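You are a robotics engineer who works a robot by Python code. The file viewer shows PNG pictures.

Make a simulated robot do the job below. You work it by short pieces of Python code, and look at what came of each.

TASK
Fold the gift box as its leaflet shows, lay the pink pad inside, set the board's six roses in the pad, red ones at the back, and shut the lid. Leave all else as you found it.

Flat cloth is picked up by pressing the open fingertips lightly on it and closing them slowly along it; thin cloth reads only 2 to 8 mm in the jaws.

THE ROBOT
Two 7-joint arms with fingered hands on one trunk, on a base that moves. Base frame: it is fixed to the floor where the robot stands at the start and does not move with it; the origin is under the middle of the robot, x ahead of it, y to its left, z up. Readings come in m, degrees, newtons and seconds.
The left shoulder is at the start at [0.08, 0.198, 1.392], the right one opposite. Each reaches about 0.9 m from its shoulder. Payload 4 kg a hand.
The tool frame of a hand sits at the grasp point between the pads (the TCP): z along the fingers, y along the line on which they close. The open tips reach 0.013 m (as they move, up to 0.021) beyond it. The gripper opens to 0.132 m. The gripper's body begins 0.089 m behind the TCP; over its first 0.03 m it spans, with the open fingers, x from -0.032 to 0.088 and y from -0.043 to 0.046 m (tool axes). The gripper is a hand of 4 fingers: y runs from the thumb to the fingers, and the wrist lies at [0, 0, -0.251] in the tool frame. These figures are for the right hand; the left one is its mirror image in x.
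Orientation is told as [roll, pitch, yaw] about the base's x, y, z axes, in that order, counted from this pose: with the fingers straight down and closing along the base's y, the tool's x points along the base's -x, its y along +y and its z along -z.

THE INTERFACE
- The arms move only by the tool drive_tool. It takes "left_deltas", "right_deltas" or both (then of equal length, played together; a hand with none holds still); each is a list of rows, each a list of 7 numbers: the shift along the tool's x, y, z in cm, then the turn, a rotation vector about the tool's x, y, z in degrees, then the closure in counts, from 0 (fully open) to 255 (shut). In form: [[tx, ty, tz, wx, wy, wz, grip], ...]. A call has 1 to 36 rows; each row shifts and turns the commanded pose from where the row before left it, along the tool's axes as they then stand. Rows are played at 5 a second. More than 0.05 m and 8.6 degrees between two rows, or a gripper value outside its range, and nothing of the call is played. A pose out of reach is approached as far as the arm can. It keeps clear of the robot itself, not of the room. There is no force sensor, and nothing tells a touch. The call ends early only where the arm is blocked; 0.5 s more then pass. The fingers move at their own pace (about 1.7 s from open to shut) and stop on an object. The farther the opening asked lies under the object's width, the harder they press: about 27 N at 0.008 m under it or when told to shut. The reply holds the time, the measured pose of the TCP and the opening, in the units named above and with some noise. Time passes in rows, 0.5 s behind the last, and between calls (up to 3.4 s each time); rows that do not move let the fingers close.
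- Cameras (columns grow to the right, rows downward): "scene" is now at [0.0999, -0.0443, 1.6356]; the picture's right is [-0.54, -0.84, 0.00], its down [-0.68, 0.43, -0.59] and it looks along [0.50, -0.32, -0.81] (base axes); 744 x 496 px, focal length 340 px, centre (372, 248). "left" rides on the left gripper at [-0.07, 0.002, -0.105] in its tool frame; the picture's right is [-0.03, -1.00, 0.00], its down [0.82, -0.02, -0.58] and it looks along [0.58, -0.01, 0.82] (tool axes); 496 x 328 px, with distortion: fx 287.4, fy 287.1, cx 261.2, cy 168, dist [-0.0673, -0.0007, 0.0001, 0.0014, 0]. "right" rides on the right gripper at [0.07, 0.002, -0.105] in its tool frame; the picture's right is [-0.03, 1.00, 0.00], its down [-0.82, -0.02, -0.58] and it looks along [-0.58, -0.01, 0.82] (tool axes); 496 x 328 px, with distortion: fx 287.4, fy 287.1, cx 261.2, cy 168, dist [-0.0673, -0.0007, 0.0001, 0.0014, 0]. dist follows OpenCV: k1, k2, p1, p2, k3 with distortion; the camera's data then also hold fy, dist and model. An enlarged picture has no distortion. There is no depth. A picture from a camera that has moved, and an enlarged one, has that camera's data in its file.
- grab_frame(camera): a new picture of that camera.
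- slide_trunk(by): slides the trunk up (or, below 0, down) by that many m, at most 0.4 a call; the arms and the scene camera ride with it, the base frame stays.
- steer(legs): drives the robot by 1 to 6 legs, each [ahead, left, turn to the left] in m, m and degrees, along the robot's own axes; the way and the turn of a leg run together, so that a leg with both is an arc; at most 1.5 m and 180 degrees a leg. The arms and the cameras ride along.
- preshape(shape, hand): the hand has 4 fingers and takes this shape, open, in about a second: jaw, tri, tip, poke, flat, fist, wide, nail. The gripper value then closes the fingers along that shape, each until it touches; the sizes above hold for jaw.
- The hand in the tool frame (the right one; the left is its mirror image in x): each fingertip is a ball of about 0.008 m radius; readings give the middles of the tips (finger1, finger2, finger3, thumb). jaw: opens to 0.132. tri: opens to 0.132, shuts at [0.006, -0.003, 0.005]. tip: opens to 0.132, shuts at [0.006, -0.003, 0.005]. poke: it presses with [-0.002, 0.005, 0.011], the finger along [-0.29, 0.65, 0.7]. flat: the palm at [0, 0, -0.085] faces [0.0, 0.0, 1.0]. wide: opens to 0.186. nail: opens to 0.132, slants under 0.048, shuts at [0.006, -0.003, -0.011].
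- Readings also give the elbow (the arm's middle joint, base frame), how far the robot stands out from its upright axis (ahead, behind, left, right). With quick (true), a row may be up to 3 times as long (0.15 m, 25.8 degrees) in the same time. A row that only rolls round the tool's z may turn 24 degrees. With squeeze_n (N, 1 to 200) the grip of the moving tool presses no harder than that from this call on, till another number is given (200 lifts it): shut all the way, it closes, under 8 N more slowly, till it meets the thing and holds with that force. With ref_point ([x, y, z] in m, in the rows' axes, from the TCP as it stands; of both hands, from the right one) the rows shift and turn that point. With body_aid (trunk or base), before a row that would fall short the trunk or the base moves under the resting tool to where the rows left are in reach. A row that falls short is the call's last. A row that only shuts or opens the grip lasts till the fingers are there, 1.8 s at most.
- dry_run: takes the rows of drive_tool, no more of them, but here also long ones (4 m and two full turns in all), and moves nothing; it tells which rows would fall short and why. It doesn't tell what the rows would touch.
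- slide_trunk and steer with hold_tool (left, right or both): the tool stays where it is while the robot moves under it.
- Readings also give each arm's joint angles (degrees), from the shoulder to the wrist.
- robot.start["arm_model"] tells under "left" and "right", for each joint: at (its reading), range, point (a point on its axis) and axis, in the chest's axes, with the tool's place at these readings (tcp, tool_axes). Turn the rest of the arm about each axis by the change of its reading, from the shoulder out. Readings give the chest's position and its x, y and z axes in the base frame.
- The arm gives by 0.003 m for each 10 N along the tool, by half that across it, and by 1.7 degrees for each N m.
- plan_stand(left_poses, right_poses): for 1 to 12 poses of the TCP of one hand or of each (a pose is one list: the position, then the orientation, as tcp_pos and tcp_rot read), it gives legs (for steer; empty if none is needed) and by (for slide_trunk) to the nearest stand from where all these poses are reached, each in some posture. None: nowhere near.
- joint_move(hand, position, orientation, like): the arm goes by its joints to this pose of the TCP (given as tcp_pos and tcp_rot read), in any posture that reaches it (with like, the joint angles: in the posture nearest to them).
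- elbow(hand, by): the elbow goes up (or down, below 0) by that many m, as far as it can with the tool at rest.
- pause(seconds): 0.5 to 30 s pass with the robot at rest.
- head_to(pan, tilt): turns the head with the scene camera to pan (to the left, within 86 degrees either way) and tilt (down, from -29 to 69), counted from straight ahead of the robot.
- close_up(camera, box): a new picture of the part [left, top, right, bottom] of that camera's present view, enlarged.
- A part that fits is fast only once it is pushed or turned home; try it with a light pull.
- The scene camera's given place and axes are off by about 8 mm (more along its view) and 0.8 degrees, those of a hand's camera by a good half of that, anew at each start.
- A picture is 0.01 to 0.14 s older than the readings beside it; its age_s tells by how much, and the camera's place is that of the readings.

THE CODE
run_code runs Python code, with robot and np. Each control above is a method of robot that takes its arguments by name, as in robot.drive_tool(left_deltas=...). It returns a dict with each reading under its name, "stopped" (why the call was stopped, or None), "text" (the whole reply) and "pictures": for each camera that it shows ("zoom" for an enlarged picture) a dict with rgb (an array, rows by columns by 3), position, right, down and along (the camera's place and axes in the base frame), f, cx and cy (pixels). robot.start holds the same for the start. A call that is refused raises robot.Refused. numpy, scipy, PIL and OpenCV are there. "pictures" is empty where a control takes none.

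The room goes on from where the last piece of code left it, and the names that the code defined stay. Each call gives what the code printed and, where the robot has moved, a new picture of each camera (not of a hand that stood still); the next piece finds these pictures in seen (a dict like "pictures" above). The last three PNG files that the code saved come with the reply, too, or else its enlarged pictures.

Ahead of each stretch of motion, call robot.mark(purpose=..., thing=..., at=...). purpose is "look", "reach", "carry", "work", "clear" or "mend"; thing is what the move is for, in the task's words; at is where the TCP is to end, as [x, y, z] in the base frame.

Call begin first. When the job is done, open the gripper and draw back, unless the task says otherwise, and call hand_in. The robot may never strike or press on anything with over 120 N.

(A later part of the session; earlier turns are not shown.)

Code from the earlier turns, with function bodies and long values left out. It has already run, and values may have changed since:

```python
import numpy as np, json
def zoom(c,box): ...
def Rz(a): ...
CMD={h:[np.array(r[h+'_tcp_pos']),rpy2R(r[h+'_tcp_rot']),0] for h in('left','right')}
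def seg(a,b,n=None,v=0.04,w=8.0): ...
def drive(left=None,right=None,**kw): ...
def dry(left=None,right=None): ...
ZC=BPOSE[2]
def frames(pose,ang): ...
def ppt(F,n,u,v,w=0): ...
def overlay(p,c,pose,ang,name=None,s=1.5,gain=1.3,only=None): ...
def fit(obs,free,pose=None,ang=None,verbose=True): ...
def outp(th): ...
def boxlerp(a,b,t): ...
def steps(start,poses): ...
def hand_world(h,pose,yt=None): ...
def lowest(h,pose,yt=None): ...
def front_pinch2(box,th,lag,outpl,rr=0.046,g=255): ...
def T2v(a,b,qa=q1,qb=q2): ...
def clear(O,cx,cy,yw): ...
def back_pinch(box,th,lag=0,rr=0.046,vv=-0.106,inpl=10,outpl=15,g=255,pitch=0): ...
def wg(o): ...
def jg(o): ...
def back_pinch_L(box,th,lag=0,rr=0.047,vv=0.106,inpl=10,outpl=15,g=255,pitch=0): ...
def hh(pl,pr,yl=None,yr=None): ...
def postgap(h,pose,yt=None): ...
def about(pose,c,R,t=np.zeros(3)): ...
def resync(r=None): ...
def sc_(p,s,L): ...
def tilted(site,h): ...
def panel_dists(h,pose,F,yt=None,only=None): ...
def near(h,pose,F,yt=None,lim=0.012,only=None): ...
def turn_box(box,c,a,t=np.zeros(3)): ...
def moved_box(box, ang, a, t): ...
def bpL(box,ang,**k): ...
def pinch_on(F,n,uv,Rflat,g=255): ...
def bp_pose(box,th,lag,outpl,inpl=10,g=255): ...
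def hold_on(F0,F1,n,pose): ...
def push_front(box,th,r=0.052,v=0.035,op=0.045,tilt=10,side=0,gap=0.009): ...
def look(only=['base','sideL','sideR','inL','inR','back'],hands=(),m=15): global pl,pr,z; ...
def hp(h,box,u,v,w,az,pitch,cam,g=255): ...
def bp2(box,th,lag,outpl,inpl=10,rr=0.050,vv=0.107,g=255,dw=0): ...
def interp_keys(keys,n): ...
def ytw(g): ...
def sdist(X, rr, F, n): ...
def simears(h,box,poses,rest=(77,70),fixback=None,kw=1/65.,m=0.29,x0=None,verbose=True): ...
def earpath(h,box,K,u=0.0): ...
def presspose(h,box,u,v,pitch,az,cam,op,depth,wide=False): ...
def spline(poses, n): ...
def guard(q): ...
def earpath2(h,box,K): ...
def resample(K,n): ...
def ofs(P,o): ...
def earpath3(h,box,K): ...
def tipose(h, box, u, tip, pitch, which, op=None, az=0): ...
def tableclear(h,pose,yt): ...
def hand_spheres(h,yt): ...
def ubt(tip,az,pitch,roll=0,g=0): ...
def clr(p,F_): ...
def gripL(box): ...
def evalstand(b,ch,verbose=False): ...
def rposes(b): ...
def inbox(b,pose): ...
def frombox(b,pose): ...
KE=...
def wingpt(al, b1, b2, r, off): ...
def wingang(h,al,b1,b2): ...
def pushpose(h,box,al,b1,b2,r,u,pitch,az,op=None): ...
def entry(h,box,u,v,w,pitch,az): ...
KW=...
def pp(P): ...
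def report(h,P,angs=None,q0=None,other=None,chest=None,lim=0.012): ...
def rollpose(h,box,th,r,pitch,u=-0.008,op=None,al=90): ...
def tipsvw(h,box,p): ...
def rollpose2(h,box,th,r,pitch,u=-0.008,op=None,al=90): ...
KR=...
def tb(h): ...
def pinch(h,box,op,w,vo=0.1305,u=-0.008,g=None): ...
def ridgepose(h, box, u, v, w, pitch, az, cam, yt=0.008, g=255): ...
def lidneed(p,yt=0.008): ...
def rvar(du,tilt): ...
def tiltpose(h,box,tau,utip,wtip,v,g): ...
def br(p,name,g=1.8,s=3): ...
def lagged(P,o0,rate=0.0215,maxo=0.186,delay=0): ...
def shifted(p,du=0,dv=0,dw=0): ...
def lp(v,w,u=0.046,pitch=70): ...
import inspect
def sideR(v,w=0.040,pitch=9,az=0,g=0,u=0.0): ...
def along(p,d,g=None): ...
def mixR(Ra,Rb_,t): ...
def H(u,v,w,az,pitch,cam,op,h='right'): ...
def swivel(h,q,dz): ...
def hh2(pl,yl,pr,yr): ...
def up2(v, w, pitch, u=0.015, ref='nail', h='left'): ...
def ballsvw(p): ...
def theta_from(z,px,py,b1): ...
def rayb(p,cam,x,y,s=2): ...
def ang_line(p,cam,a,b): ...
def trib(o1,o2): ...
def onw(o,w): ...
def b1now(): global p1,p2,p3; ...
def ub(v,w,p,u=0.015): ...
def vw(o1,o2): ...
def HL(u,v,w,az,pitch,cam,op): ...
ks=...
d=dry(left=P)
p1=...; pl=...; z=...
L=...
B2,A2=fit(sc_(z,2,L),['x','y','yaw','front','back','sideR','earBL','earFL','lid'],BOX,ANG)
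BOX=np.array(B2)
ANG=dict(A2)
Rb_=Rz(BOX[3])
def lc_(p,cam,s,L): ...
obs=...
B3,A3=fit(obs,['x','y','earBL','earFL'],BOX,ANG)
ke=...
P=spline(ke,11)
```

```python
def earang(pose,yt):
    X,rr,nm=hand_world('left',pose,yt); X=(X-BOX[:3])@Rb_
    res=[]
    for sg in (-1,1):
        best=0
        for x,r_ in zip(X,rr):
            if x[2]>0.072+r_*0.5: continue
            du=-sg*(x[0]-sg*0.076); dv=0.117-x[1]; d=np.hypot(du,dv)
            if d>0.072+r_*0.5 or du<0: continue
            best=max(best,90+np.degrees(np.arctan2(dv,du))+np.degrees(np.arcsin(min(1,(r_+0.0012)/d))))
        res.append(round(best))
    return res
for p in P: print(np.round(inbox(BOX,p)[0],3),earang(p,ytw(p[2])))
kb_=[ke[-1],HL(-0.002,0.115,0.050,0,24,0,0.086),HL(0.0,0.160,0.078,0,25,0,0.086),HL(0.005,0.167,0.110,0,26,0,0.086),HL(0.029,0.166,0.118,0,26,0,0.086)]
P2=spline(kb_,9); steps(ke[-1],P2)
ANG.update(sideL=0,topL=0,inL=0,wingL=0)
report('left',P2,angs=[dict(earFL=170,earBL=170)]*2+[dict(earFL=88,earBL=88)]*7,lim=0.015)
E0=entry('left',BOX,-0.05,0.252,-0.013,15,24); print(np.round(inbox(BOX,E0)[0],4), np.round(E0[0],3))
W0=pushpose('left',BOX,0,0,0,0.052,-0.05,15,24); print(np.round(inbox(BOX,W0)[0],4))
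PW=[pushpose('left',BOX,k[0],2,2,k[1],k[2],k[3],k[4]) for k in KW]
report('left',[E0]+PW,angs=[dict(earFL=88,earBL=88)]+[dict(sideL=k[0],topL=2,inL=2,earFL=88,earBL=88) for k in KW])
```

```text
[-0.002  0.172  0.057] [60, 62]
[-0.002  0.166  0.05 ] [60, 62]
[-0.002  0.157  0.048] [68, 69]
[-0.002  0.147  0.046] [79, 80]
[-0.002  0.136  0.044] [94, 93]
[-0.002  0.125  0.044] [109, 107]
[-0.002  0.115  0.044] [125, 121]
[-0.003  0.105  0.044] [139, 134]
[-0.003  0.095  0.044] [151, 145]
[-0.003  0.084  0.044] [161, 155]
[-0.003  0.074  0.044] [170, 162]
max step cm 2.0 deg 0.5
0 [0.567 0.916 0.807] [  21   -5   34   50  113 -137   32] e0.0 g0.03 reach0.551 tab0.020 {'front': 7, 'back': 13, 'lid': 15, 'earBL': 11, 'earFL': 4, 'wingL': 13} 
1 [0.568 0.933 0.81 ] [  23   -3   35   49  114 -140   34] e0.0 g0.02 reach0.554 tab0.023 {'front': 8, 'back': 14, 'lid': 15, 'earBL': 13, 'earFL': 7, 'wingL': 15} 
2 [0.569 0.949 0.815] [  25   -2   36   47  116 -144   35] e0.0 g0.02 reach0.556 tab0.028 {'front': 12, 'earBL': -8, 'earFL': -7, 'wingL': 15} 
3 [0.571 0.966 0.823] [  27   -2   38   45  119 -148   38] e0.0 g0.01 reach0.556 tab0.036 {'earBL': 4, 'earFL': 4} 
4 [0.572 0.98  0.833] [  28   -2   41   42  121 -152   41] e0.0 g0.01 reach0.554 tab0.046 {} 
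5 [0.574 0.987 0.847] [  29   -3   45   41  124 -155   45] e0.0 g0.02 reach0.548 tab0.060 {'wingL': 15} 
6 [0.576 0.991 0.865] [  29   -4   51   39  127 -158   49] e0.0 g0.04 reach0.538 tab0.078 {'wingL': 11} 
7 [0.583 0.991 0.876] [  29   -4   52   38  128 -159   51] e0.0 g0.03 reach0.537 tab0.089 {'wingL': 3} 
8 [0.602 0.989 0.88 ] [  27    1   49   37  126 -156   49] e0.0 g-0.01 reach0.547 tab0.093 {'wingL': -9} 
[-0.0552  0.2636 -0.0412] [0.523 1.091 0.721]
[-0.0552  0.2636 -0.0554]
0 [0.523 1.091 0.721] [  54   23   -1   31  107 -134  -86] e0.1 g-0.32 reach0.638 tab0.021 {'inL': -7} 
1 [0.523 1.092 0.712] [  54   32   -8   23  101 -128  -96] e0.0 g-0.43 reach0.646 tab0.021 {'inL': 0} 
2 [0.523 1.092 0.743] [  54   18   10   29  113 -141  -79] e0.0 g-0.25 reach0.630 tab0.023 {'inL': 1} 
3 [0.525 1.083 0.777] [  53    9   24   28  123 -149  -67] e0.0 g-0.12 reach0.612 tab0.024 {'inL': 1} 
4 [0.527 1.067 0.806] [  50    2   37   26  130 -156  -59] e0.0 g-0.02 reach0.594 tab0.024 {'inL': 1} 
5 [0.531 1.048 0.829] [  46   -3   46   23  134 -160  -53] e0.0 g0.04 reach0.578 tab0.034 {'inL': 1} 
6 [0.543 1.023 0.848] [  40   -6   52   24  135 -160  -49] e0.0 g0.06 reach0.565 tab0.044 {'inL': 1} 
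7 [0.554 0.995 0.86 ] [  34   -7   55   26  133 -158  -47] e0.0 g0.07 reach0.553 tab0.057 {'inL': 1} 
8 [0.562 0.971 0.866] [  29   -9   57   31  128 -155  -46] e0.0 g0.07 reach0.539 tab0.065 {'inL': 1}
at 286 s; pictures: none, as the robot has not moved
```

```python
ke=[CMD['left'],HL(-0.002,0.165,0.050,0,26,0,0.045),HL(-0.003,0.128,0.044,0,24,0,0.050),HL(-0.004,0.097,0.044,0,24,0,0.068),HL(-0.004,0.075,0.044,0,24,0,0.086)]
P=spline(ke,10)+[ke[-1]]
kb_=[ke[-1],HL(-0.003,0.115,0.050,0,24,0,0.086),HL(0.0,0.160,0.078,0,25,0,0.086),HL(0.006,0.167,0.110,0,26,0,0.086),HL(0.036,0.166,0.118,0,26,0,0.086)]
P+=spline(kb_,9)
kc_=HL(-0.010,0.185,0.118,8,25,10,0.070)
P+=seg(kb_[-1],kc_,n=3)
steps(CMD['left'],P)
d=dry(left=P)
if 'every row is in reach' in d['text']:
    robot.mark(purpose='work',thing='gift box (left ears)',at=list(ke[-1][0]))
    r=drive(left=P)
    z=zoom('scene',[245,175,455,315]); br(z,'a.png',1.3,2)
    pl=robot.grab_frame(camera='left')['pictures']['left']; br(pl,'c.png',1.3,2)
```

```text
max step cm 2.1 deg 3.3
every row is in reach
left fingertips at the last pose, as now bent (base frame): [[0.564, 0.998, 0.895], [0.57, 1.013, 0.863], [0.561, 1.012, 0.861], [0.555, 0.997, 0.894]]
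t 291.4 stopped: None base [0.1339, 0.8006, 0.2] chest z 1.2914
  left [0.5632 1.0084 0.8806] [20.6, -63.2, -107.4] open 0.0686 | err mm [-0.9 -1.6  0.7] deg 0.1 q [35.0, -13.8, 57.8, 44.3, 129.1, -157.4, 42.6]
  right [0.5606 0.7228 0.8025] [-0.7, 80.9, -93.0] open 0.1663 | err mm [ 0.2 -0.5  0.6] deg 0.3 q [21.6, -9.0, 49.2, 21.2, 118.1, -127.4, 13.5]
at 291 s; pictures: scene, left, a.png, c.png
```

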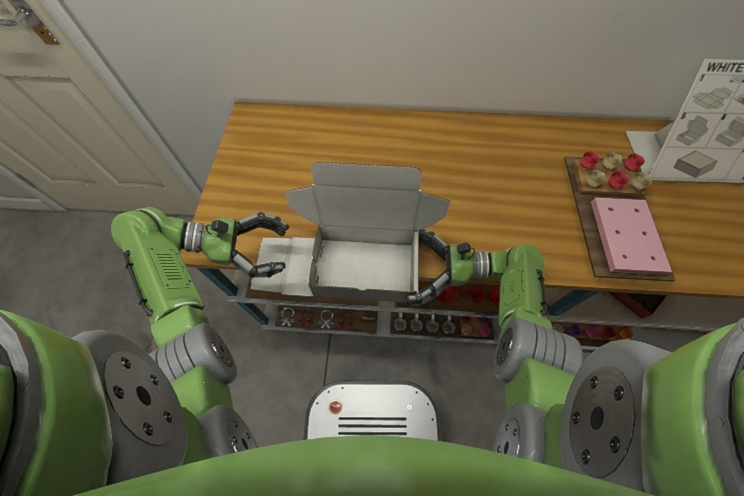

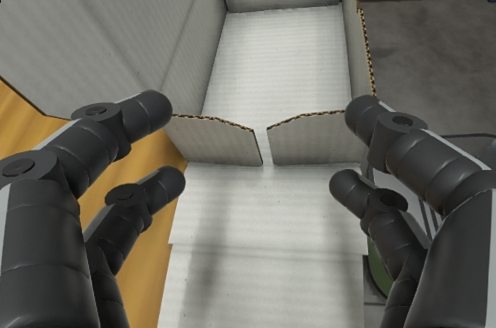

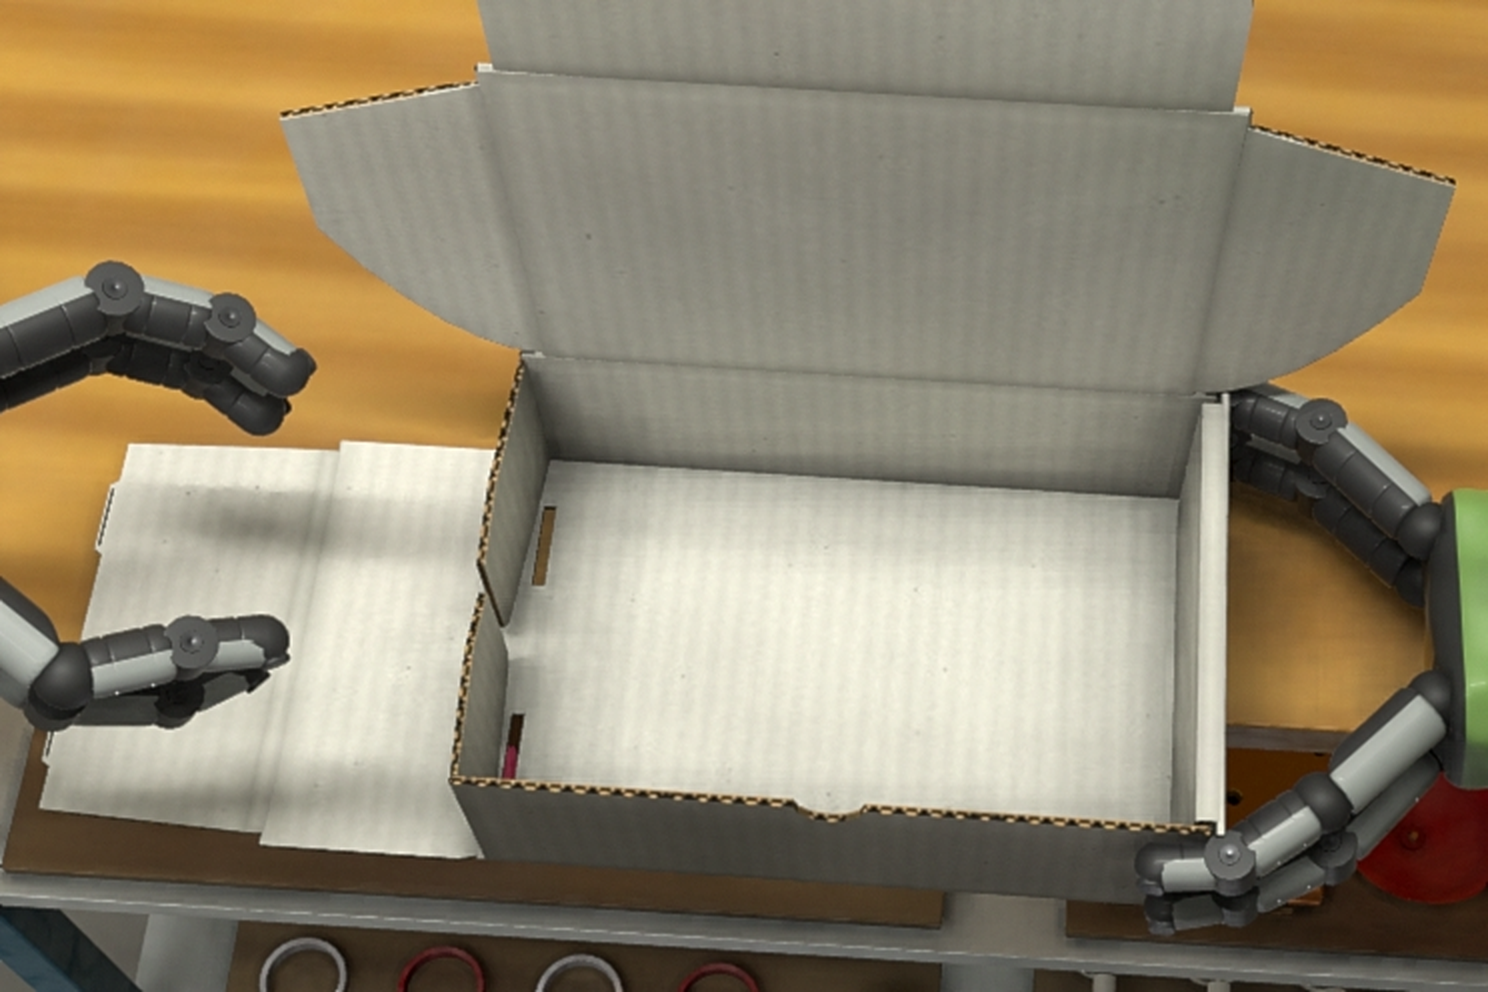

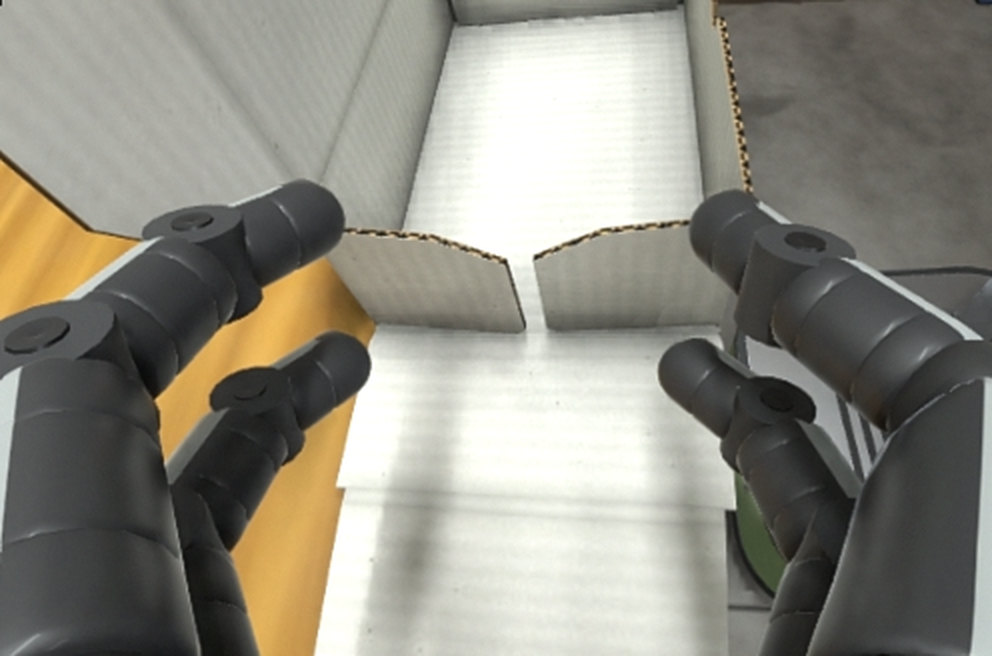

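```python
L=[((523,354),'back',(0.150,0.118)),((453,779),'front',(-0.149,0.118)),((1100,822),'front',(-0.149,0.1),(-0.149,-0.1)),((900,882),'base',(-0.0775,0.1),(-0.0775,-0.1)),((1222,831),'sideR',(-0.0775,-0.194)),((1224,396),'sideR',(0.0775,-0.194)),((517,715),'base',(-0.025,0.114)),((538,585),'base',(0.025,0.114)),((549,507),'base',(0.056,0.114)),((1197,392),'lid',(0.150,-0.110)),((341,442),'sideL',(0.0775,0.194)),((260,845),'sideL',(-0.0775,0.194)),((40,807),'inL',(-0.0703,0.2705)),((128,444),'inL',(0.0703,0.2705)),((479,563),'earBL',(0.131,0.189)),((481,595),'earFL',(-0.131,0.189)),((320,227),'wingL',(0.215,0.173)),((281,116),'wingL',(0.2695,0.173)),((1422,292),'wingR',(0.215,-0.173)),((1454,184),'wingR',(0.2695,-0.173)),((477,68),'lid',(0.298,0.11)),((1250,111),'lid',(0.298,-0.11))]
B2,A2=fit(sc_(z,2,L),['x','y','yaw','front','back','sideR','earBL','earFL','lid','wingL','wingR','sideL'],BOX,ANG)
BOX=np.array(B2); ANG=dict(A2); Rb_=Rz(BOX[3])
F=frames(BOX,ANG)
for uv in [(0.169,0.141),(0.188,0.157),(0.215,0.173)]:
    print(np.round(Rb_.T@(ppt(F,'wingL',uv[0],uv[1],0)-BOX[:3]),4))
KW3=np.array([[0,0.050,-0.050,17,42],[12,0.050,-0.050,14,35],[25,0.051,-0.049,12,27],[38,0.052,-0.047,10,20],[51,0.052,-0.043,10,14],[64,0.052,-0.036,12,9],[77,0.052,-0.032,15,4],[88,0.052,-0.030,20,0]])
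PW=[pushpose('left',BOX,k[0],2,2,k[1],k[2],k[3],k[4]) for k in KW3]
report('left',PW,angs=[dict(sideL=k[0],topL=2,inL=2) for k in KW3])
for p in PW: print(np.round(inbox(BOX,p)[0],4))
```

```text
{'x': np.float64(566.6), 'y': np.float64(825.0), 'yaw': np.float64(-3.3), 'front': np.float64(89.6), 'back': np.float64(89.1), 'sideR': np.float64(90.1), 'earBL': np.float64(84.5), 'earFL': np.float64(86.2), 'lid': np.float64(-1.3), 'wingL': np.float64(-0.9), 'wingR': np.float64(-0.1), 'sideL': np.float64(1.1)} res mm [-0.9 -1.2 -0.9 -0.3  0.1 -1.7 -0.2  0.   0.4 -1.2  0.6  0.7  0.3  0.4  0.4  0.7 -0.6 -0.2  0.2 -0.3  0.5 -0.2 -0.   0.1  0.4  0.1 -0.4  0.6  0.3 -0.7 -0.4 -0.5 -0.4 -0.1 -0.2 -0.2  0.9  0.2 -0.2
 -0.2  0.8 -0. ]
[0.0773 0.141  0.092 ]
[0.0783 0.157  0.111 ]
[0.0795 0.173  0.1379]
0 [0.523 1.09  0.712] [  59   -1   17   43  106 -122  -84] e0.0 g0.02 reach0.599 tab0.020 {'inL': 1} 
1 [0.525 1.09  0.742] [  57    2   20   39  113 -132  -77] e0.0 g-0.03 reach0.602 tab0.021 {'inL': 1} 
2 [0.527 1.083 0.775] [  54    2   27   35  121 -144  -67] e0.0 g-0.03 reach0.599 tab0.022 {'inL': 1} 
3 [0.53  1.068 0.805] [  50    1   36   28  130 -154  -59] e0.0 g-0.02 reach0.593 tab0.021 {'inL': 1} 
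4 [0.534 1.048 0.829] [  46   -1   45   23  135 -160  -52] e0.0 g0.02 reach0.581 tab0.032 {'inL': 1} 
5 [0.54  1.024 0.848] [  41   -5   53   23  136 -162  -48] e0.0 g0.06 reach0.565 tab0.045 {'inL': 1} 
6 [0.544 0.996 0.86 ] [  35   -9   58   25  135 -162  -45] e0.0 g0.09 reach0.549 tab0.058 {'inL': 1} 
7 [0.545 0.972 0.866] [  30  -13   61   31  131 -160  -44] e0.0 g0.11 reach0.530 tab0.066 {'inL': 1} 
[-0.0592  0.2618 -0.0501]
[-0.057   0.2624 -0.02  ]
[-0.0541  0.2557  0.0132]
[-0.0505  0.2408  0.0433]
[-0.0455  0.2212  0.0668]
[-0.0378  0.1973  0.0856]
[-0.0329  0.1698  0.0984]
[-0.03    0.146   0.1043]
at 291 s; pictures: none, as the robot has not moved
```

```python
KW3=np.array([[0,0.060,-0.052,18,45],[12,0.058,-0.051,15,38],[25,0.055,-0.049,12,30],[38,0.052,-0.046,10,22],[51,0.050,-0.040,10,16],[64,0.049,-0.026,12,10],[77,0.049,-0.010,15,5],[88,0.050,0.002,20,0]])
KWf=resample(KW3,15)
PW=[pushpose('left',BOX,k[0],2,2,k[1],k[2],k[3],k[4]) for k in KWf]
def offb(p,du,dv,dw): return [p[0]+Rb_@np.array([du,dv,dw]),p[1],p[2]]
E1=offb(PW[0],-0.004,0,-0.010)
E2=offb(PW[0],-0.052,0.006,-0.010)
E3=offb(PW[0],-0.068,0.002,0.040); E3[1]=mixR(CMD['left'][1],PW[0][1],0.88)
E4=[HL(-0.085,0.235,0.070,0,0,0,0)[0],mixR(CMD['left'][1],PW[0][1],0.5),wg(0.05)]
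PE=spline([CMD['left'],E4,E3,E2,E1],17); steps(CMD['left'],PE)
report('left',PE,lim=0.02)
report('left',PW,angs=[dict(sideL=k[0],topL=2,inL=2) for k in KWf])
KRa=np.array(KR,float)
PR=[rollpose('left',BOX,k[0],k[1],k[2],u=0.005) for k in KRa]
report('left',PR,angs=[dict(sideL=90,topL=k[0]/2,inL=k[0]/2,earFL=90,earBL=90) for k in KRa])
for p in PR: print(np.round(inbox(BOX,p)[0],4), tipsvw(p) if False else '')
```

```text
max step cm 3.2 deg 4.9
0 [0.554 1.017 0.877] [  37  -16   57   49  128 -157   38] e0.0 g0.16 reach0.499 tab0.095 {} 
1 [0.544 1.025 0.872] [  39  -18   56   53  128 -157   33] e0.0 g0.20 reach0.490 tab0.093 {} 
2 [0.535 1.032 0.867] [  41  -20   54   57  127 -156   28] e0.0 g0.23 reach0.483 tab0.091 {} 
3 [0.525 1.039 0.86 ] [  44  -22   52   61  126 -156   22] e0.0 g0.26 reach0.477 tab0.089 {} 
4 [0.516 1.047 0.853] [  47  -23   50   64  125 -155   15] e0.0 g0.28 reach0.474 tab0.088 {} 
5 [0.508 1.054 0.845] [  49  -23   47   67  124 -155    8] e0.0 g0.30 reach0.473 tab0.087 {} 
6 [0.499 1.061 0.836] [  52  -23   44   69  124 -154    1] e0.0 g0.31 reach0.473 tab0.085 {} 
7 [0.491 1.069 0.827] [  55  -23   41   70  123 -153   -6] e0.0 g0.32 reach0.476 tab0.083 {} 
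8 [0.481 1.077 0.816] [  59  -22   38   71  123 -153  -13] e0.0 g0.33 reach0.482 tab0.083 {} 
9 [0.471 1.086 0.804] [  62  -21   35   71  123 -153  -21] e0.0 g0.32 reach0.491 tab0.085 {} 
10 [0.462 1.094 0.79 ] [  66  -19   31   70  122 -153  -29] e0.0 g0.30 reach0.504 tab0.087 {} 
11 [0.456 1.101 0.775] [  68  -16   26   68  121 -151  -38] e0.0 g0.26 reach0.519 tab0.089 {} 
12 [0.453 1.105 0.757] [  71  -13   21   66  118 -148  -49] e0.0 g0.21 reach0.537 tab0.089 {} 
13 [0.456 1.107 0.73 ] [  71   -7   14   62  113 -141  -63] e0.0 g0.12 reach0.564 tab0.085 {} 
14 [0.467 1.109 0.705] [  70   -1    8   55  108 -133  -78] e0.0 g0.02 reach0.591 tab0.076 {} 
15 [0.485 1.106 0.704] [  67    1    7   54  107 -128  -80] e0.0 g-0.01 reach0.595 tab0.058 {} 
16 [0.516 1.1   0.704] [  61    2    6   53  106 -121  -83] e0.0 g-0.04 reach0.599 tab0.027 {'inL': 9} 
0 [0.52  1.1   0.714] [  61   -4   19   46  106 -120  -83] e0.0 g0.06 reach0.591 tab0.023 {'inL': 0} 
1 [0.522 1.1   0.729] [  60   -2   21   44  109 -126  -79] e0.0 g0.04 reach0.592 tab0.021 {'inL': 0} 
2 [0.523 1.098 0.744] [  59   -1   22   42  112 -131  -76] e0.0 g0.02 reach0.593 tab0.023 {'inL': 1} 
3 [0.525 1.094 0.761] [  57    0   24   40  117 -137  -71] e0.0 g0.01 reach0.593 tab0.026 {'inL': 1} 
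4 [0.527 1.087 0.777] [  55    0   27   38  121 -142  -67] e0.0 g0.00 reach0.592 tab0.023 {'inL': 1} 
5 [0.529 1.078 0.792] [  53    0   31   36  126 -148  -62] e0.0 g0.00 reach0.589 tab0.020 {'inL': 1} 
6 [0.531 1.068 0.805] [  51    0   34   33  130 -153  -58] e0.0 g0.00 reach0.588 tab0.020 {'inL': 1} 
7 [0.534 1.059 0.816] [  48   -1   38   31  133 -156  -54] e0.0 g0.02 reach0.583 tab0.025 {'inL': 1} 
8 [0.537 1.047 0.827] [  46   -2   41   30  135 -158  -51] e0.0 g0.03 reach0.579 tab0.029 {'inL': 1} 
9 [0.543 1.036 0.836] [  43   -3   44   29  136 -159  -49] e0.0 g0.04 reach0.573 tab0.034 {'inL': 1} 
10 [0.55  1.023 0.845] [  40   -3   46   29  136 -160  -47] e0.0 g0.04 reach0.569 tab0.039 {'inL': 1} 
11 [0.558 1.009 0.852] [  37   -3   47   30  135 -159  -46] e0.0 g0.04 reach0.564 tab0.047 {'inL': 1} 
12 [0.565 0.995 0.857] [  34   -3   48   32  134 -157  -46] e0.0 g0.03 reach0.561 tab0.054 {'inL': 1} 
13 [0.571 0.983 0.861] [  31   -3   49   33  132 -157  -45] e0.0 g0.03 reach0.556 tab0.059 {'inL': 1} 
14 [0.577 0.971 0.864] [  28   -3   49   35  129 -156  -44] e0.0 g0.02 reach0.552 tab0.063 {'inL': 1} 
0 [0.58  0.966 0.867] [  27    2   32   54  138 -162  -32] e0.0 g-0.02 reach0.547 tab0.067 {'inL': 1} 
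1 [0.579 0.958 0.869] [  25   -1   33   61  132 -160  -30] e0.0 g0.01 reach0.524 tab0.071 {'inL': 1} 
2 [0.579 0.95  0.868] [  22   -4   34   68  124 -157  -29] e0.0 g0.02 reach0.501 tab0.072 {'sideL': 10, 'topL': 10, 'inL': 1} 
3 [0.578 0.942 0.865] [  19   -5   34   74  117 -155  -28] e0.0 g0.03 reach0.480 tab0.070 {'earBL': 11, 'sideL': 5, 'topL': 5, 'inL': 1} 
4 [0.578 0.938 0.86 ] [  15   -6   34   79  109 -154  -27] e0.0 g0.03 reach0.463 tab0.067 {'earBL': 9, 'earFL': 11, 'sideL': 3, 'topL': 3, 'inL': 1} 
5 [0.578 0.934 0.854] [  12   -7   33   83  103 -153  -26] e0.0 g0.02 reach0.452 tab0.064 {'earBL': 6, 'earFL': 9, 'sideL': 2, 'topL': 3, 'inL': 1} 
6 [0.578 0.932 0.849] [   7   -7   33   86   95 -152  -25] e0.0 g0.02 reach0.440 tab0.062 {'earBL': 5, 'earFL': 7, 'sideL': 2, 'topL': 3, 'inL': 1} 
7 [0.578 0.929 0.844] [   3   -7   32   89   88 -152  -23] e0.0 g0.01 reach0.432 tab0.060 {'earBL': 5, 'earFL': 6, 'sideL': 2, 'topL': 4, 'inL': 1} 
8 [0.578 0.928 0.838] [  -2   -7   31   91   80 -152  -21] e0.0 g-0.00 reach0.428 tab0.057 {'earBL': 5, 'earFL': 5, 'sideL': 2, 'topL': 6, 'inL': 1} 
9 [0.577 0.926 0.832] [  -7   -6   29   92   72 -152  -20] e0.0 g-0.01 reach0.428 tab0.055 {'earBL': 5, 'earFL': 5, 'sideL': 2, 'topL': 6, 'inL': 1} 
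10 [0.577 0.925 0.823] [ -10   -5   27   92   66 -151  -20] e0.0 g-0.02 reach0.433 tab0.049 {'earBL': 4, 'earFL': 4, 'sideL': 1, 'topL': 8, 'inL': 1} 
11 [0.576 0.895 0.843] [ -17   -6   34   88   68 -157  -10] e0.0 g-0.03 reach0.430 tab0.070 {'earBL': 10, 'sideL': 10, 'topL': 4, 'inL': 1} 
[0.005  0.1418 0.1049] 
[0.005  0.1338 0.1069] 
[0.005  0.1256 0.1063] 
[0.005  0.1179 0.1029] 
[0.005  0.1133 0.0979] 
[0.005  0.1097 0.0923] 
[0.005  0.1071 0.0872] 
[0.005  0.1049 0.082 ] 
[0.005  0.103  0.0764] 
[0.005  0.1018 0.0701] 
[0.005  0.1008 0.0613] 
[0.005  0.0706 0.0811]
at 291 s; pictures: none, as the robot has not moved
```

```python
E4=HL(-0.072,0.245,0.080,14,23,52,0.055)
E3=HL(-0.116,0.272,0.005,26,21,86,0.045)
E2=offb(PW[0],-0.050,0.003,-0.008); E2[1]=HL(0,0,0,41,18,90,0.045)[1]
PE=spline([CMD['left'],E4,E3,E2,E1],17); steps(CMD['left'],PE)
report('left',PE,lim=0.02)
d=dry(left=PE+PW)
```

```text
max step cm 3.7 deg 5.6
0 [0.556 1.021 0.878] [  37  -13   57   44  131 -160   38] e0.0 g0.14 reach0.510 tab0.094 {} 
1 [0.549 1.031 0.875] [  39  -14   57   44  133 -163   34] e0.0 g0.15 reach0.510 tab0.092 {} 
2 [0.541 1.04  0.87 ] [  41  -15   61   40  132 -163   25] e0.0 g0.17 reach0.512 tab0.088 {} 
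3 [0.533 1.049 0.865] [  43  -16   63   36  131 -163   17] e0.0 g0.18 reach0.514 tab0.085 {} 
4 [0.526 1.058 0.858] [  45  -16   64   33  130 -163    8] e0.0 g0.19 reach0.518 tab0.082 {} 
5 [0.518 1.065 0.851] [  47  -16   65   30  129 -163    0] e0.0 g0.20 reach0.523 tab0.079 {} 
6 [0.51  1.072 0.843] [  49  -15   65   27  128 -163   -8] e0.0 g0.20 reach0.528 tab0.078 {} 
7 [0.502 1.079 0.835] [  51  -16   63   29  127 -163  -15] e0.0 g0.21 reach0.529 tab0.078 {} 
8 [0.492 1.086 0.824] [  53  -16   60   32  127 -163  -21] e0.0 g0.22 reach0.531 tab0.080 {} 
9 [0.482 1.092 0.812] [  56  -16   55   35  127 -163  -29] e0.0 g0.22 reach0.535 tab0.083 {} 
10 [0.474 1.097 0.797] [  59  -14   50   38  126 -163  -36] e0.0 g0.21 reach0.543 tab0.084 {} 
11 [0.468 1.101 0.781] [  61  -11   43   41  124 -161  -45] e0.0 g0.17 reach0.553 tab0.083 {} 
12 [0.466 1.103 0.764] [  62   -8   34   44  121 -156  -55] e0.0 g0.13 reach0.565 tab0.080 {} 
13 [0.467 1.105 0.736] [  65   -5   25   46  113 -145  -67] e0.0 g0.08 reach0.581 tab0.075 {'inL': 12} 
14 [0.469 1.105 0.711] [  67   -2   18   44  107 -136  -78] e0.0 g0.03 reach0.596 tab0.074 {} 
15 [0.479 1.105 0.705] [  67   -2   16   45  106 -130  -82] e0.0 g0.04 reach0.597 tab0.064 {} 
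16 [0.516 1.1   0.704] [  61   -1   15   46  105 -120  -85] e0.0 g0.02 reach0.599 tab0.027 {'inL': 9} 
every row is in reach
left fingertips at the last pose, as now bent (base frame): [[0.556, 0.951, 0.903], [0.592, 0.95, 0.902], [0.594, 0.978, 0.823], [0.558, 0.981, 0.822]]
at 291 s; pictures: scene
```

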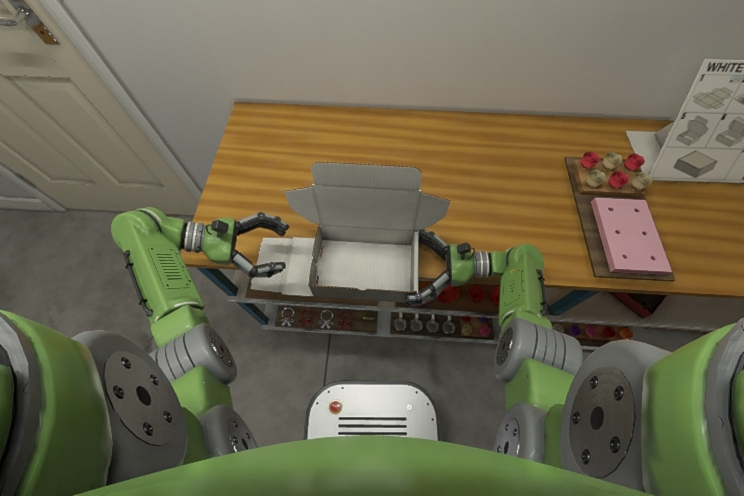

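```python
robot.mark(purpose='reach',thing='gift box (left side wall)',at=list(E1[0]))
r=drive(left=PE)
robot.mark(purpose='work',thing='gift box (left side wall)',at=list(PW[10][0]))
r=drive(left=PW[:11])
print(tb('left'),tb('right'))
ANG.update(sideL=64,topL=2,inL=2)
z=zoom('scene',[245,175,455,315]); overlay(z,'scene',BOX,ANG,'a.png',s=2,only=['base','sideL','inL','back','front','wingL'])
pl=robot.grab_frame(camera='left')['pictures']['left']; br(pl,'c.png',1.3,2)
```

```text
t 295.3 stopped: None base [0.1339, 0.8006, 0.2] chest z 1.294
  left [0.5146 1.1    0.705 ] [71.8, 0.1, -138.6] open 0.0467 | err mm [-1.7  0.1  0.7] deg 0.4 q [61.9, 1.6, 8.8, 49.2, 105.1, -121.0, -84.4]
  right [0.561  0.7231 0.8024] [-0.5, 80.9, -92.7] open 0.1676 | err mm [ 0.6 -0.2  0.5] deg 0.2 q [21.6, -7.7, 46.0, 23.4, 118.1, -127.5, 13.7]
t 298.0 stopped: None base [0.1339, 0.8006, 0.2] chest z 1.2988
  left [0.5477 1.0215 0.844 ] [78.0, 0.2, -173.3] open 0.0468 | err mm [-2.3 -1.2 -0.6] deg 0.2 q [40.4, -1.8, 38.1, 37.5, 140.5, -163.7, -42.0]
  right [0.5609 0.7227 0.8024] [-1.2, 81.2, -93.5] open 0.1643 | err mm [ 0.5 -0.6  0.5] deg 0.4 q [21.7, -6.6, 43.0, 25.2, 118.6, -127.8, 14.0]
[[-0.0455  0.1815  0.11  ]
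 [-0.0102  0.1869  0.1118]
 [-0.0121  0.2005  0.0514]
 [-0.0482  0.1938  0.0515]] [[ 0.0868 -0.1019  0.0586]
 [ 0.0837 -0.106   0.0224]
 [-0.0848 -0.1096  0.0236]
 [-0.0851 -0.104   0.0585]]
at 298 s; pictures: scene, left, a.png, c.png
```

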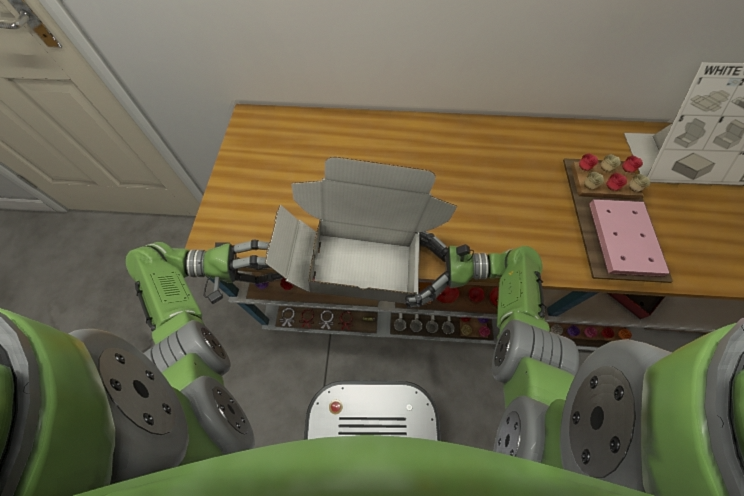

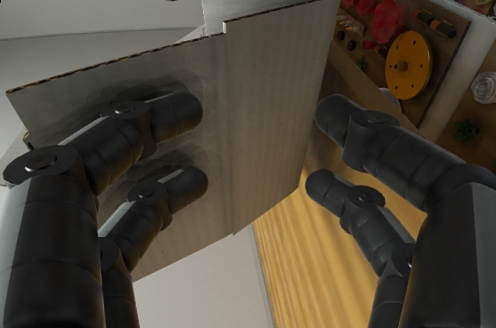

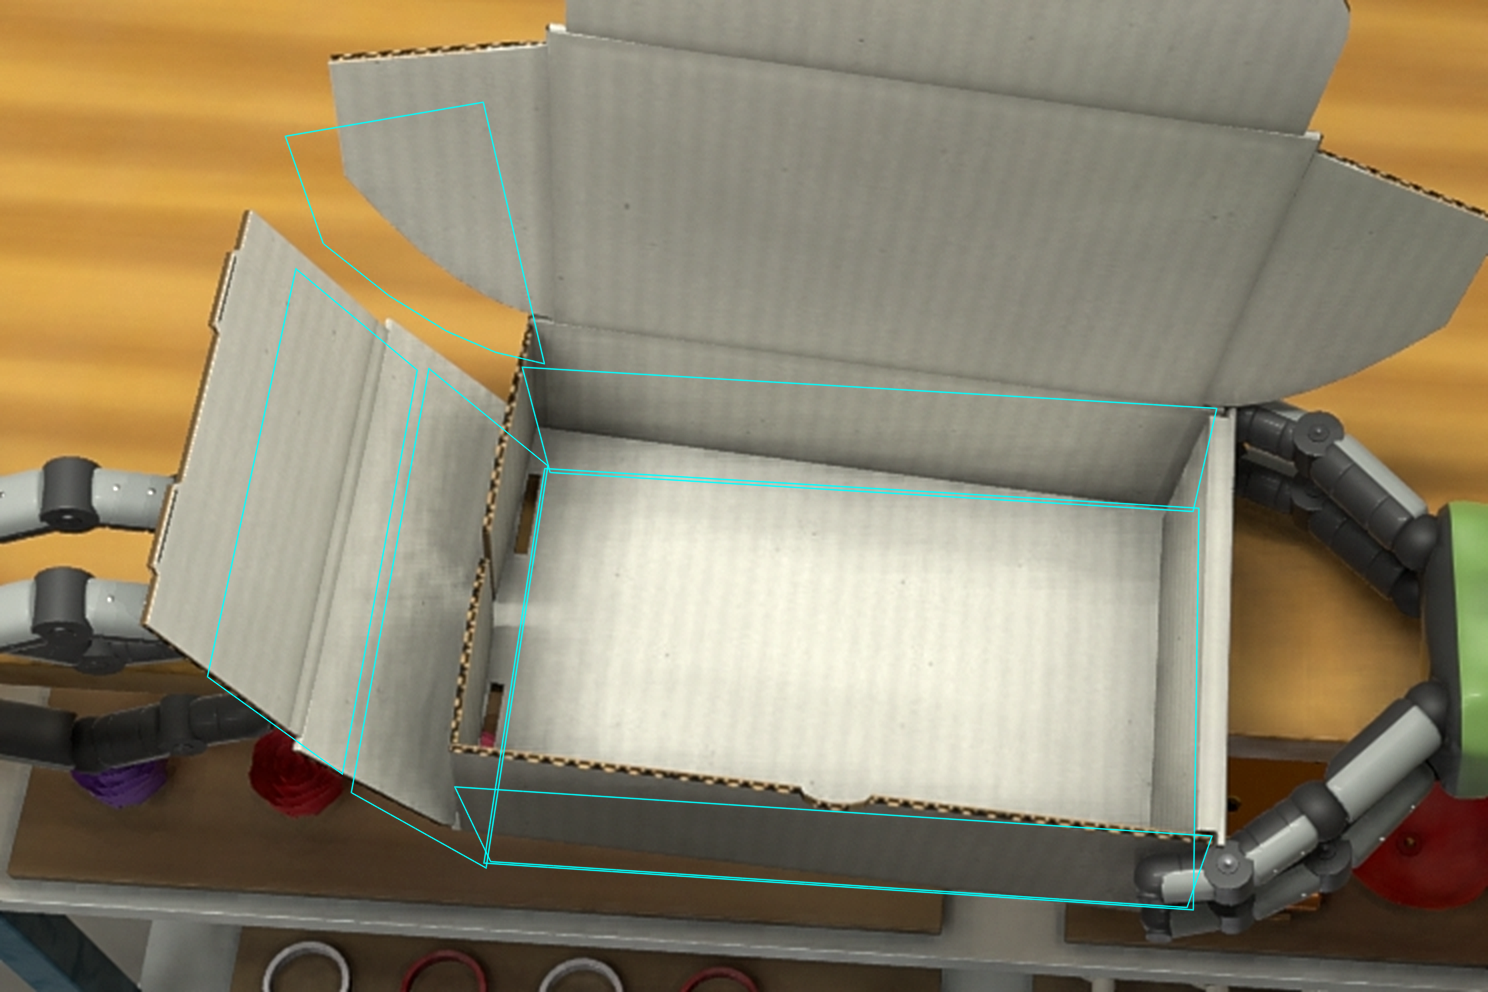

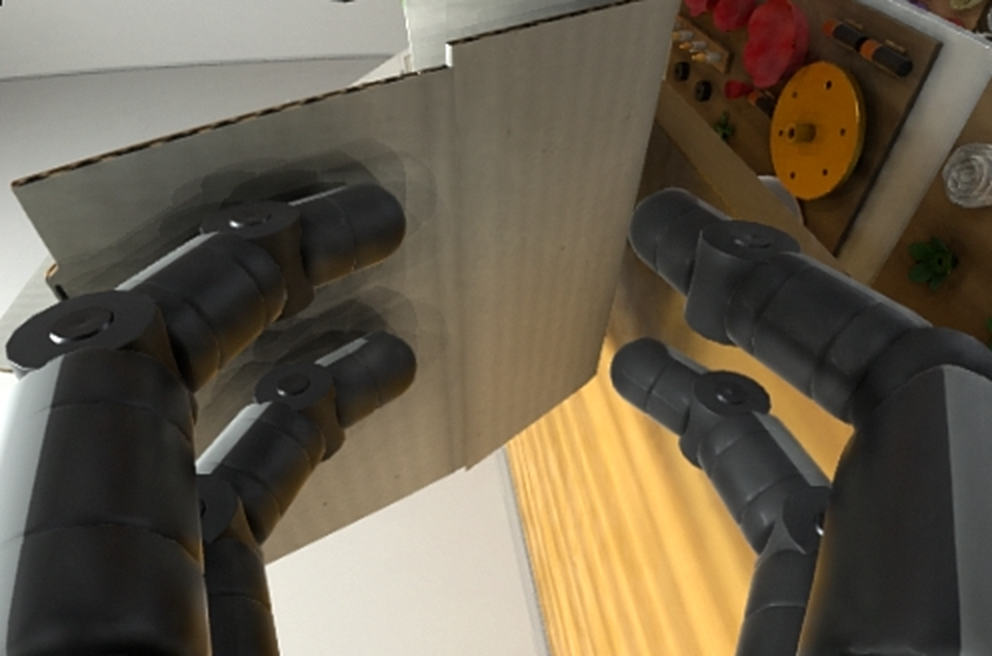

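```python
L=[((531,316),'back',(0.150,0.118)),((453,746),'front',(-0.149,0.118)),((1100,825),'front',(-0.149,0.1),(-0.149,-0.1)),((900,880),'base',(-0.0775,0.1),(-0.0775,-0.1)),((1221,842),'sideR',(-0.0775,-0.194)),((1233,408),'sideR',(0.0775,-0.194)),((497,684),'base',(-0.025,0.114)),((521,553),'base',(0.025,0.114)),((1205,402),'lid',(0.150,-0.110)),((387,321),'sideL',(0.0775,0.194)),((297,748),'sideL',(-0.0775,0.194)),((143,622),'inL',(-0.0703,0.2705)),((247,211),'inL',(0.0703,0.2705)),((485,528),'earBL',(0.131,0.189)),((481,560),'earFL',(-0.131,0.189)),((346,175),'wingL',(0.215,0.173)),((329,60),'wingL',(0.2695,0.173)),((1447,324),'wingR',(0.215,-0.173)),((549,27),'lid',(0.298,0.11)),((1320,135),'lid',(0.298,-0.11)),((457,828),'base',(-0.0775,0.120))]
A0=dict(ANG); A0.update(sideL=45,topL=3,inL=3)
B2,A2=fit(sc_(z,2,L),['x','y','z','yaw','roll','pitch','front','back','earBL','earFL','lid','sideL','inL'],BOX,A0)
print(B2)
pr=robot.grab_frame(camera='right')['pictures']['right']; br(pr,'b.png',1.4,2)
p=zoom('right',[140,0,360,146]); br(p,'c.png',1.4,2)
```

```text
{'x': np.float64(569.1), 'y': np.float64(830.0), 'z': np.float64(774.8), 'yaw': np.float64(-4.2), 'roll': np.float64(6.5), 'pitch': np.float64(0.3), 'front': np.float64(89.5), 'back': np.float64(88.9), 'earBL': np.float64(86.2), 'earFL': np.float64(86.6), 'lid': np.float64(-0.5), 'sideL': np.float64(51.5), 'inL': np.float64(7.0)} res mm [-0.3 -0.7 -0.7 -0.2  0.1 -0.4  0.3 -0.3 -0.1 -0.4  0.7  0.6  0.4  0.4 -0.5  0.4  0.3 -0.1 -0.2 -0.1 -0.1  0.3 -0.1  0.3 -0.3  0.4  0.3 -0.6  0.5 -0.5  0.5  0.  -0.3 -0.3 -0.4  0.2  0.3  0.3 -0.4
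 -0. ]
[ 0.5691  0.83    0.7748 -4.2027  6.5255  0.2835]
at 298 s; pictures: b.png, c.png
```

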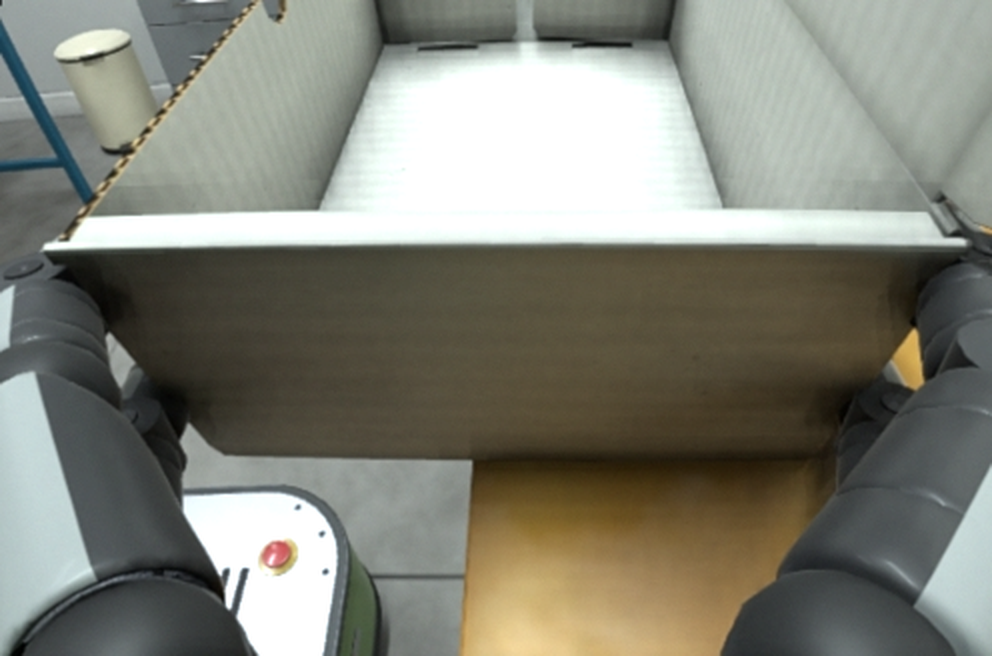

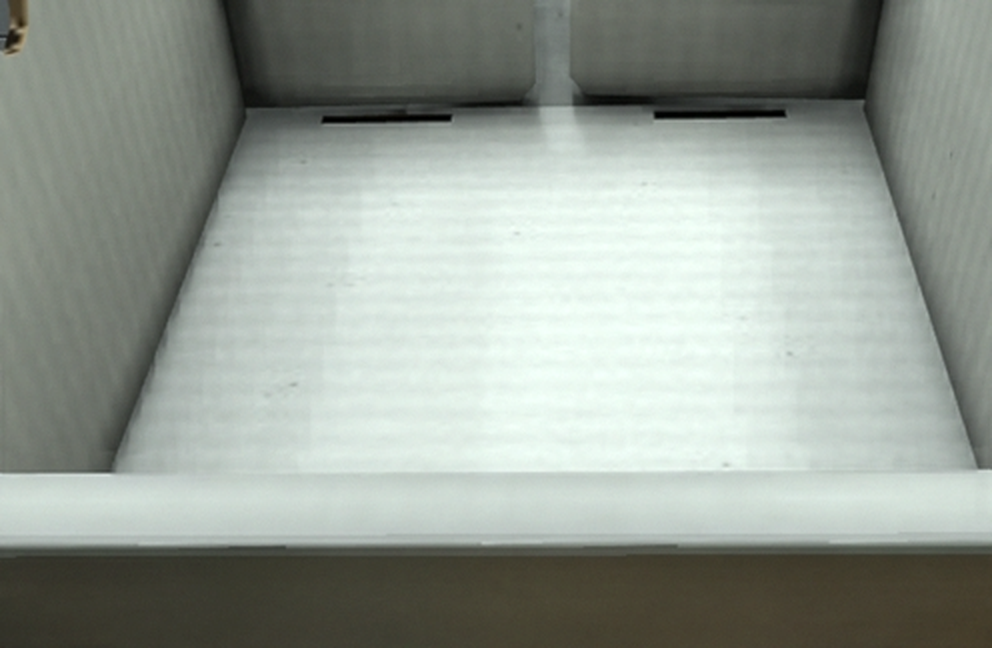

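```python
BOX=np.array([B2[0],B2[1]-0.003,ZC,B2[3],0,0]); ANG=dict(A2); Rb_=Rz(BOX[3])
def tp(u,v,w,pitch,az=0,op=0.045): return tipose('left',BOX,u,np.array([v,w]),pitch,1,op=op,az=az)
t=tp(-0.026,0.186,0.111,12,10)
def tipsb(p,op=0.045):
    return [np.round(Rb_.T@(p[0]+p[1]@np.array([0,y,0.005])-BOX[:3]),4) for y in (op/2+0.008,-op/2-0.008)]
print(tipsb(t),tipsb(CMD['left']),tb('left'))
ks=[CMD['left'],tp(-0.018,0.168,0.112,14,9),tp(-0.008,0.149,0.113,17,6),tp(0.0,0.133,0.116,21,3)]
P=spline(ks,8); steps(CMD['left'],P)
report('left',P,angs=[dict(sideL=a,topL=4,inL=6) for a in np.linspace(64,85,8)])
d=dry(left=P)
```

```text
[array([-0.024 ,  0.1862,  0.111 ]), array([-0.0263,  0.1987,  0.0513])] [array([-0.0313,  0.1827,  0.1115]), array([-0.0337,  0.1951,  0.0519])] [[-0.0507  0.1785  0.11  ]
 [-0.0155  0.1845  0.1118]
 [-0.0176  0.198   0.0514]
 [-0.0536  0.1909  0.0515]]
max step cm 0.9 deg 1.6
0 [0.557 1.017 0.845] [  38    0   35   39  137 -160  -44] e0.0 g-0.00 reach0.573 tab0.039 {'inL': -2} 
1 [0.563 1.01  0.845] [  37    1   34   40  135 -158  -45] e0.0 g-0.01 reach0.573 tab0.040 {'inL': -2} 
2 [0.567 1.004 0.846] [  35    1   34   42  133 -156  -46] e0.0 g-0.01 reach0.571 tab0.042 {'inL': -2} 
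3 [0.57  0.996 0.846] [  34    1   34   43  132 -155  -46] e0.0 g-0.01 reach0.569 tab0.044 {'inL': -3} 
4 [0.573 0.99  0.847] [  32    1   34   44  131 -154  -46] e0.0 g-0.01 reach0.567 tab0.045 {'inL': -4} 
5 [0.576 0.984 0.848] [  31    1   34   45  129 -154  -46] e0.0 g-0.01 reach0.564 tab0.047 {'inL': -3} 
6 [0.578 0.979 0.85 ] [  30    1   35   46  128 -153  -45] e0.0 g-0.01 reach0.561 tab0.049 {'inL': -2} 
7 [0.58  0.975 0.851] [  29    1   35   46  127 -153  -45] e0.0 g-0.01 reach0.558 tab0.051 {'inL': -1} 
every row is in reach
left fingertips at the last pose, as now bent (base frame): [[0.56, 0.96, 0.878], [0.596, 0.958, 0.879], [0.596, 0.981, 0.821], [0.56, 0.981, 0.822]]
at 298 s; pictures: scene
```

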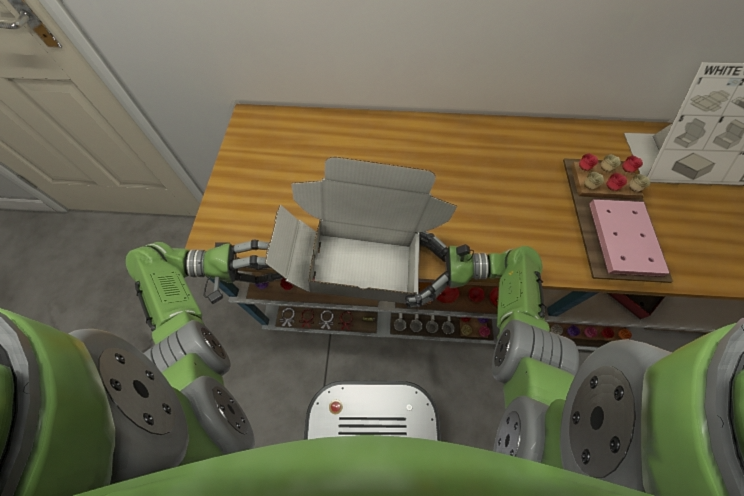

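```python
ks=[CMD['left'],tp(-0.026,0.168,0.111,13,10),tp(-0.022,0.149,0.111,16,8),tp(-0.018,0.132,0.113,20,5)]
P=spline(ks,8)
d=dry(left=P)
if 'every row is in reach' in d['text']:
    robot.mark(purpose='work',thing='gift box (left side wall)',at=list(P[-1][0]))
    r=drive(left=P)
    print(tb('left'),tb('right'))
    ANG.update(sideL=82,topL=5,inL=8)
    z=zoom('scene',[245,175,455,315]); br(z,'a.png',1.3,2)
    pl=robot.grab_frame(camera='left')['pictures']['left']; br(pl,'c.png',1.3,2)
```

```text
every row is in reach
left fingertips at the last pose, as now bent (base frame): [[0.542, 0.96, 0.875], [0.578, 0.959, 0.876], [0.578, 0.98, 0.817], [0.542, 0.98, 0.818]]
t 300.1 stopped: None base [0.1339, 0.8006, 0.2] chest z 1.3022
  left [0.5589 0.9748 0.8484] [70.0, 0.2, -179.2] open 0.0463 | err mm [-3.  -0.3  0.5] deg 0.2 q [30.9, -5.6, 39.4, 47.9, 128.1, -153.7, -45.1]
  right [0.5609 0.7227 0.8023] [-0.4, 80.9, -92.7] open 0.1655 | err mm [ 0.5 -0.6  0.4] deg 0.3 q [21.6, -6.2, 42.4, 25.1, 118.0, -127.5, 13.3]
[[-0.0373  0.1303  0.1126]
 [-0.0015  0.1328  0.1143]
 [-0.0029  0.1547  0.0564]
 [-0.0395  0.1512  0.0564]] [[ 0.0847 -0.1033  0.059 ]
 [ 0.0831 -0.107   0.0225]
 [-0.0859 -0.1135  0.023 ]
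 [-0.0859 -0.1075  0.0582]]
at 300 s; pictures: scene, left, a.png, c.png
```

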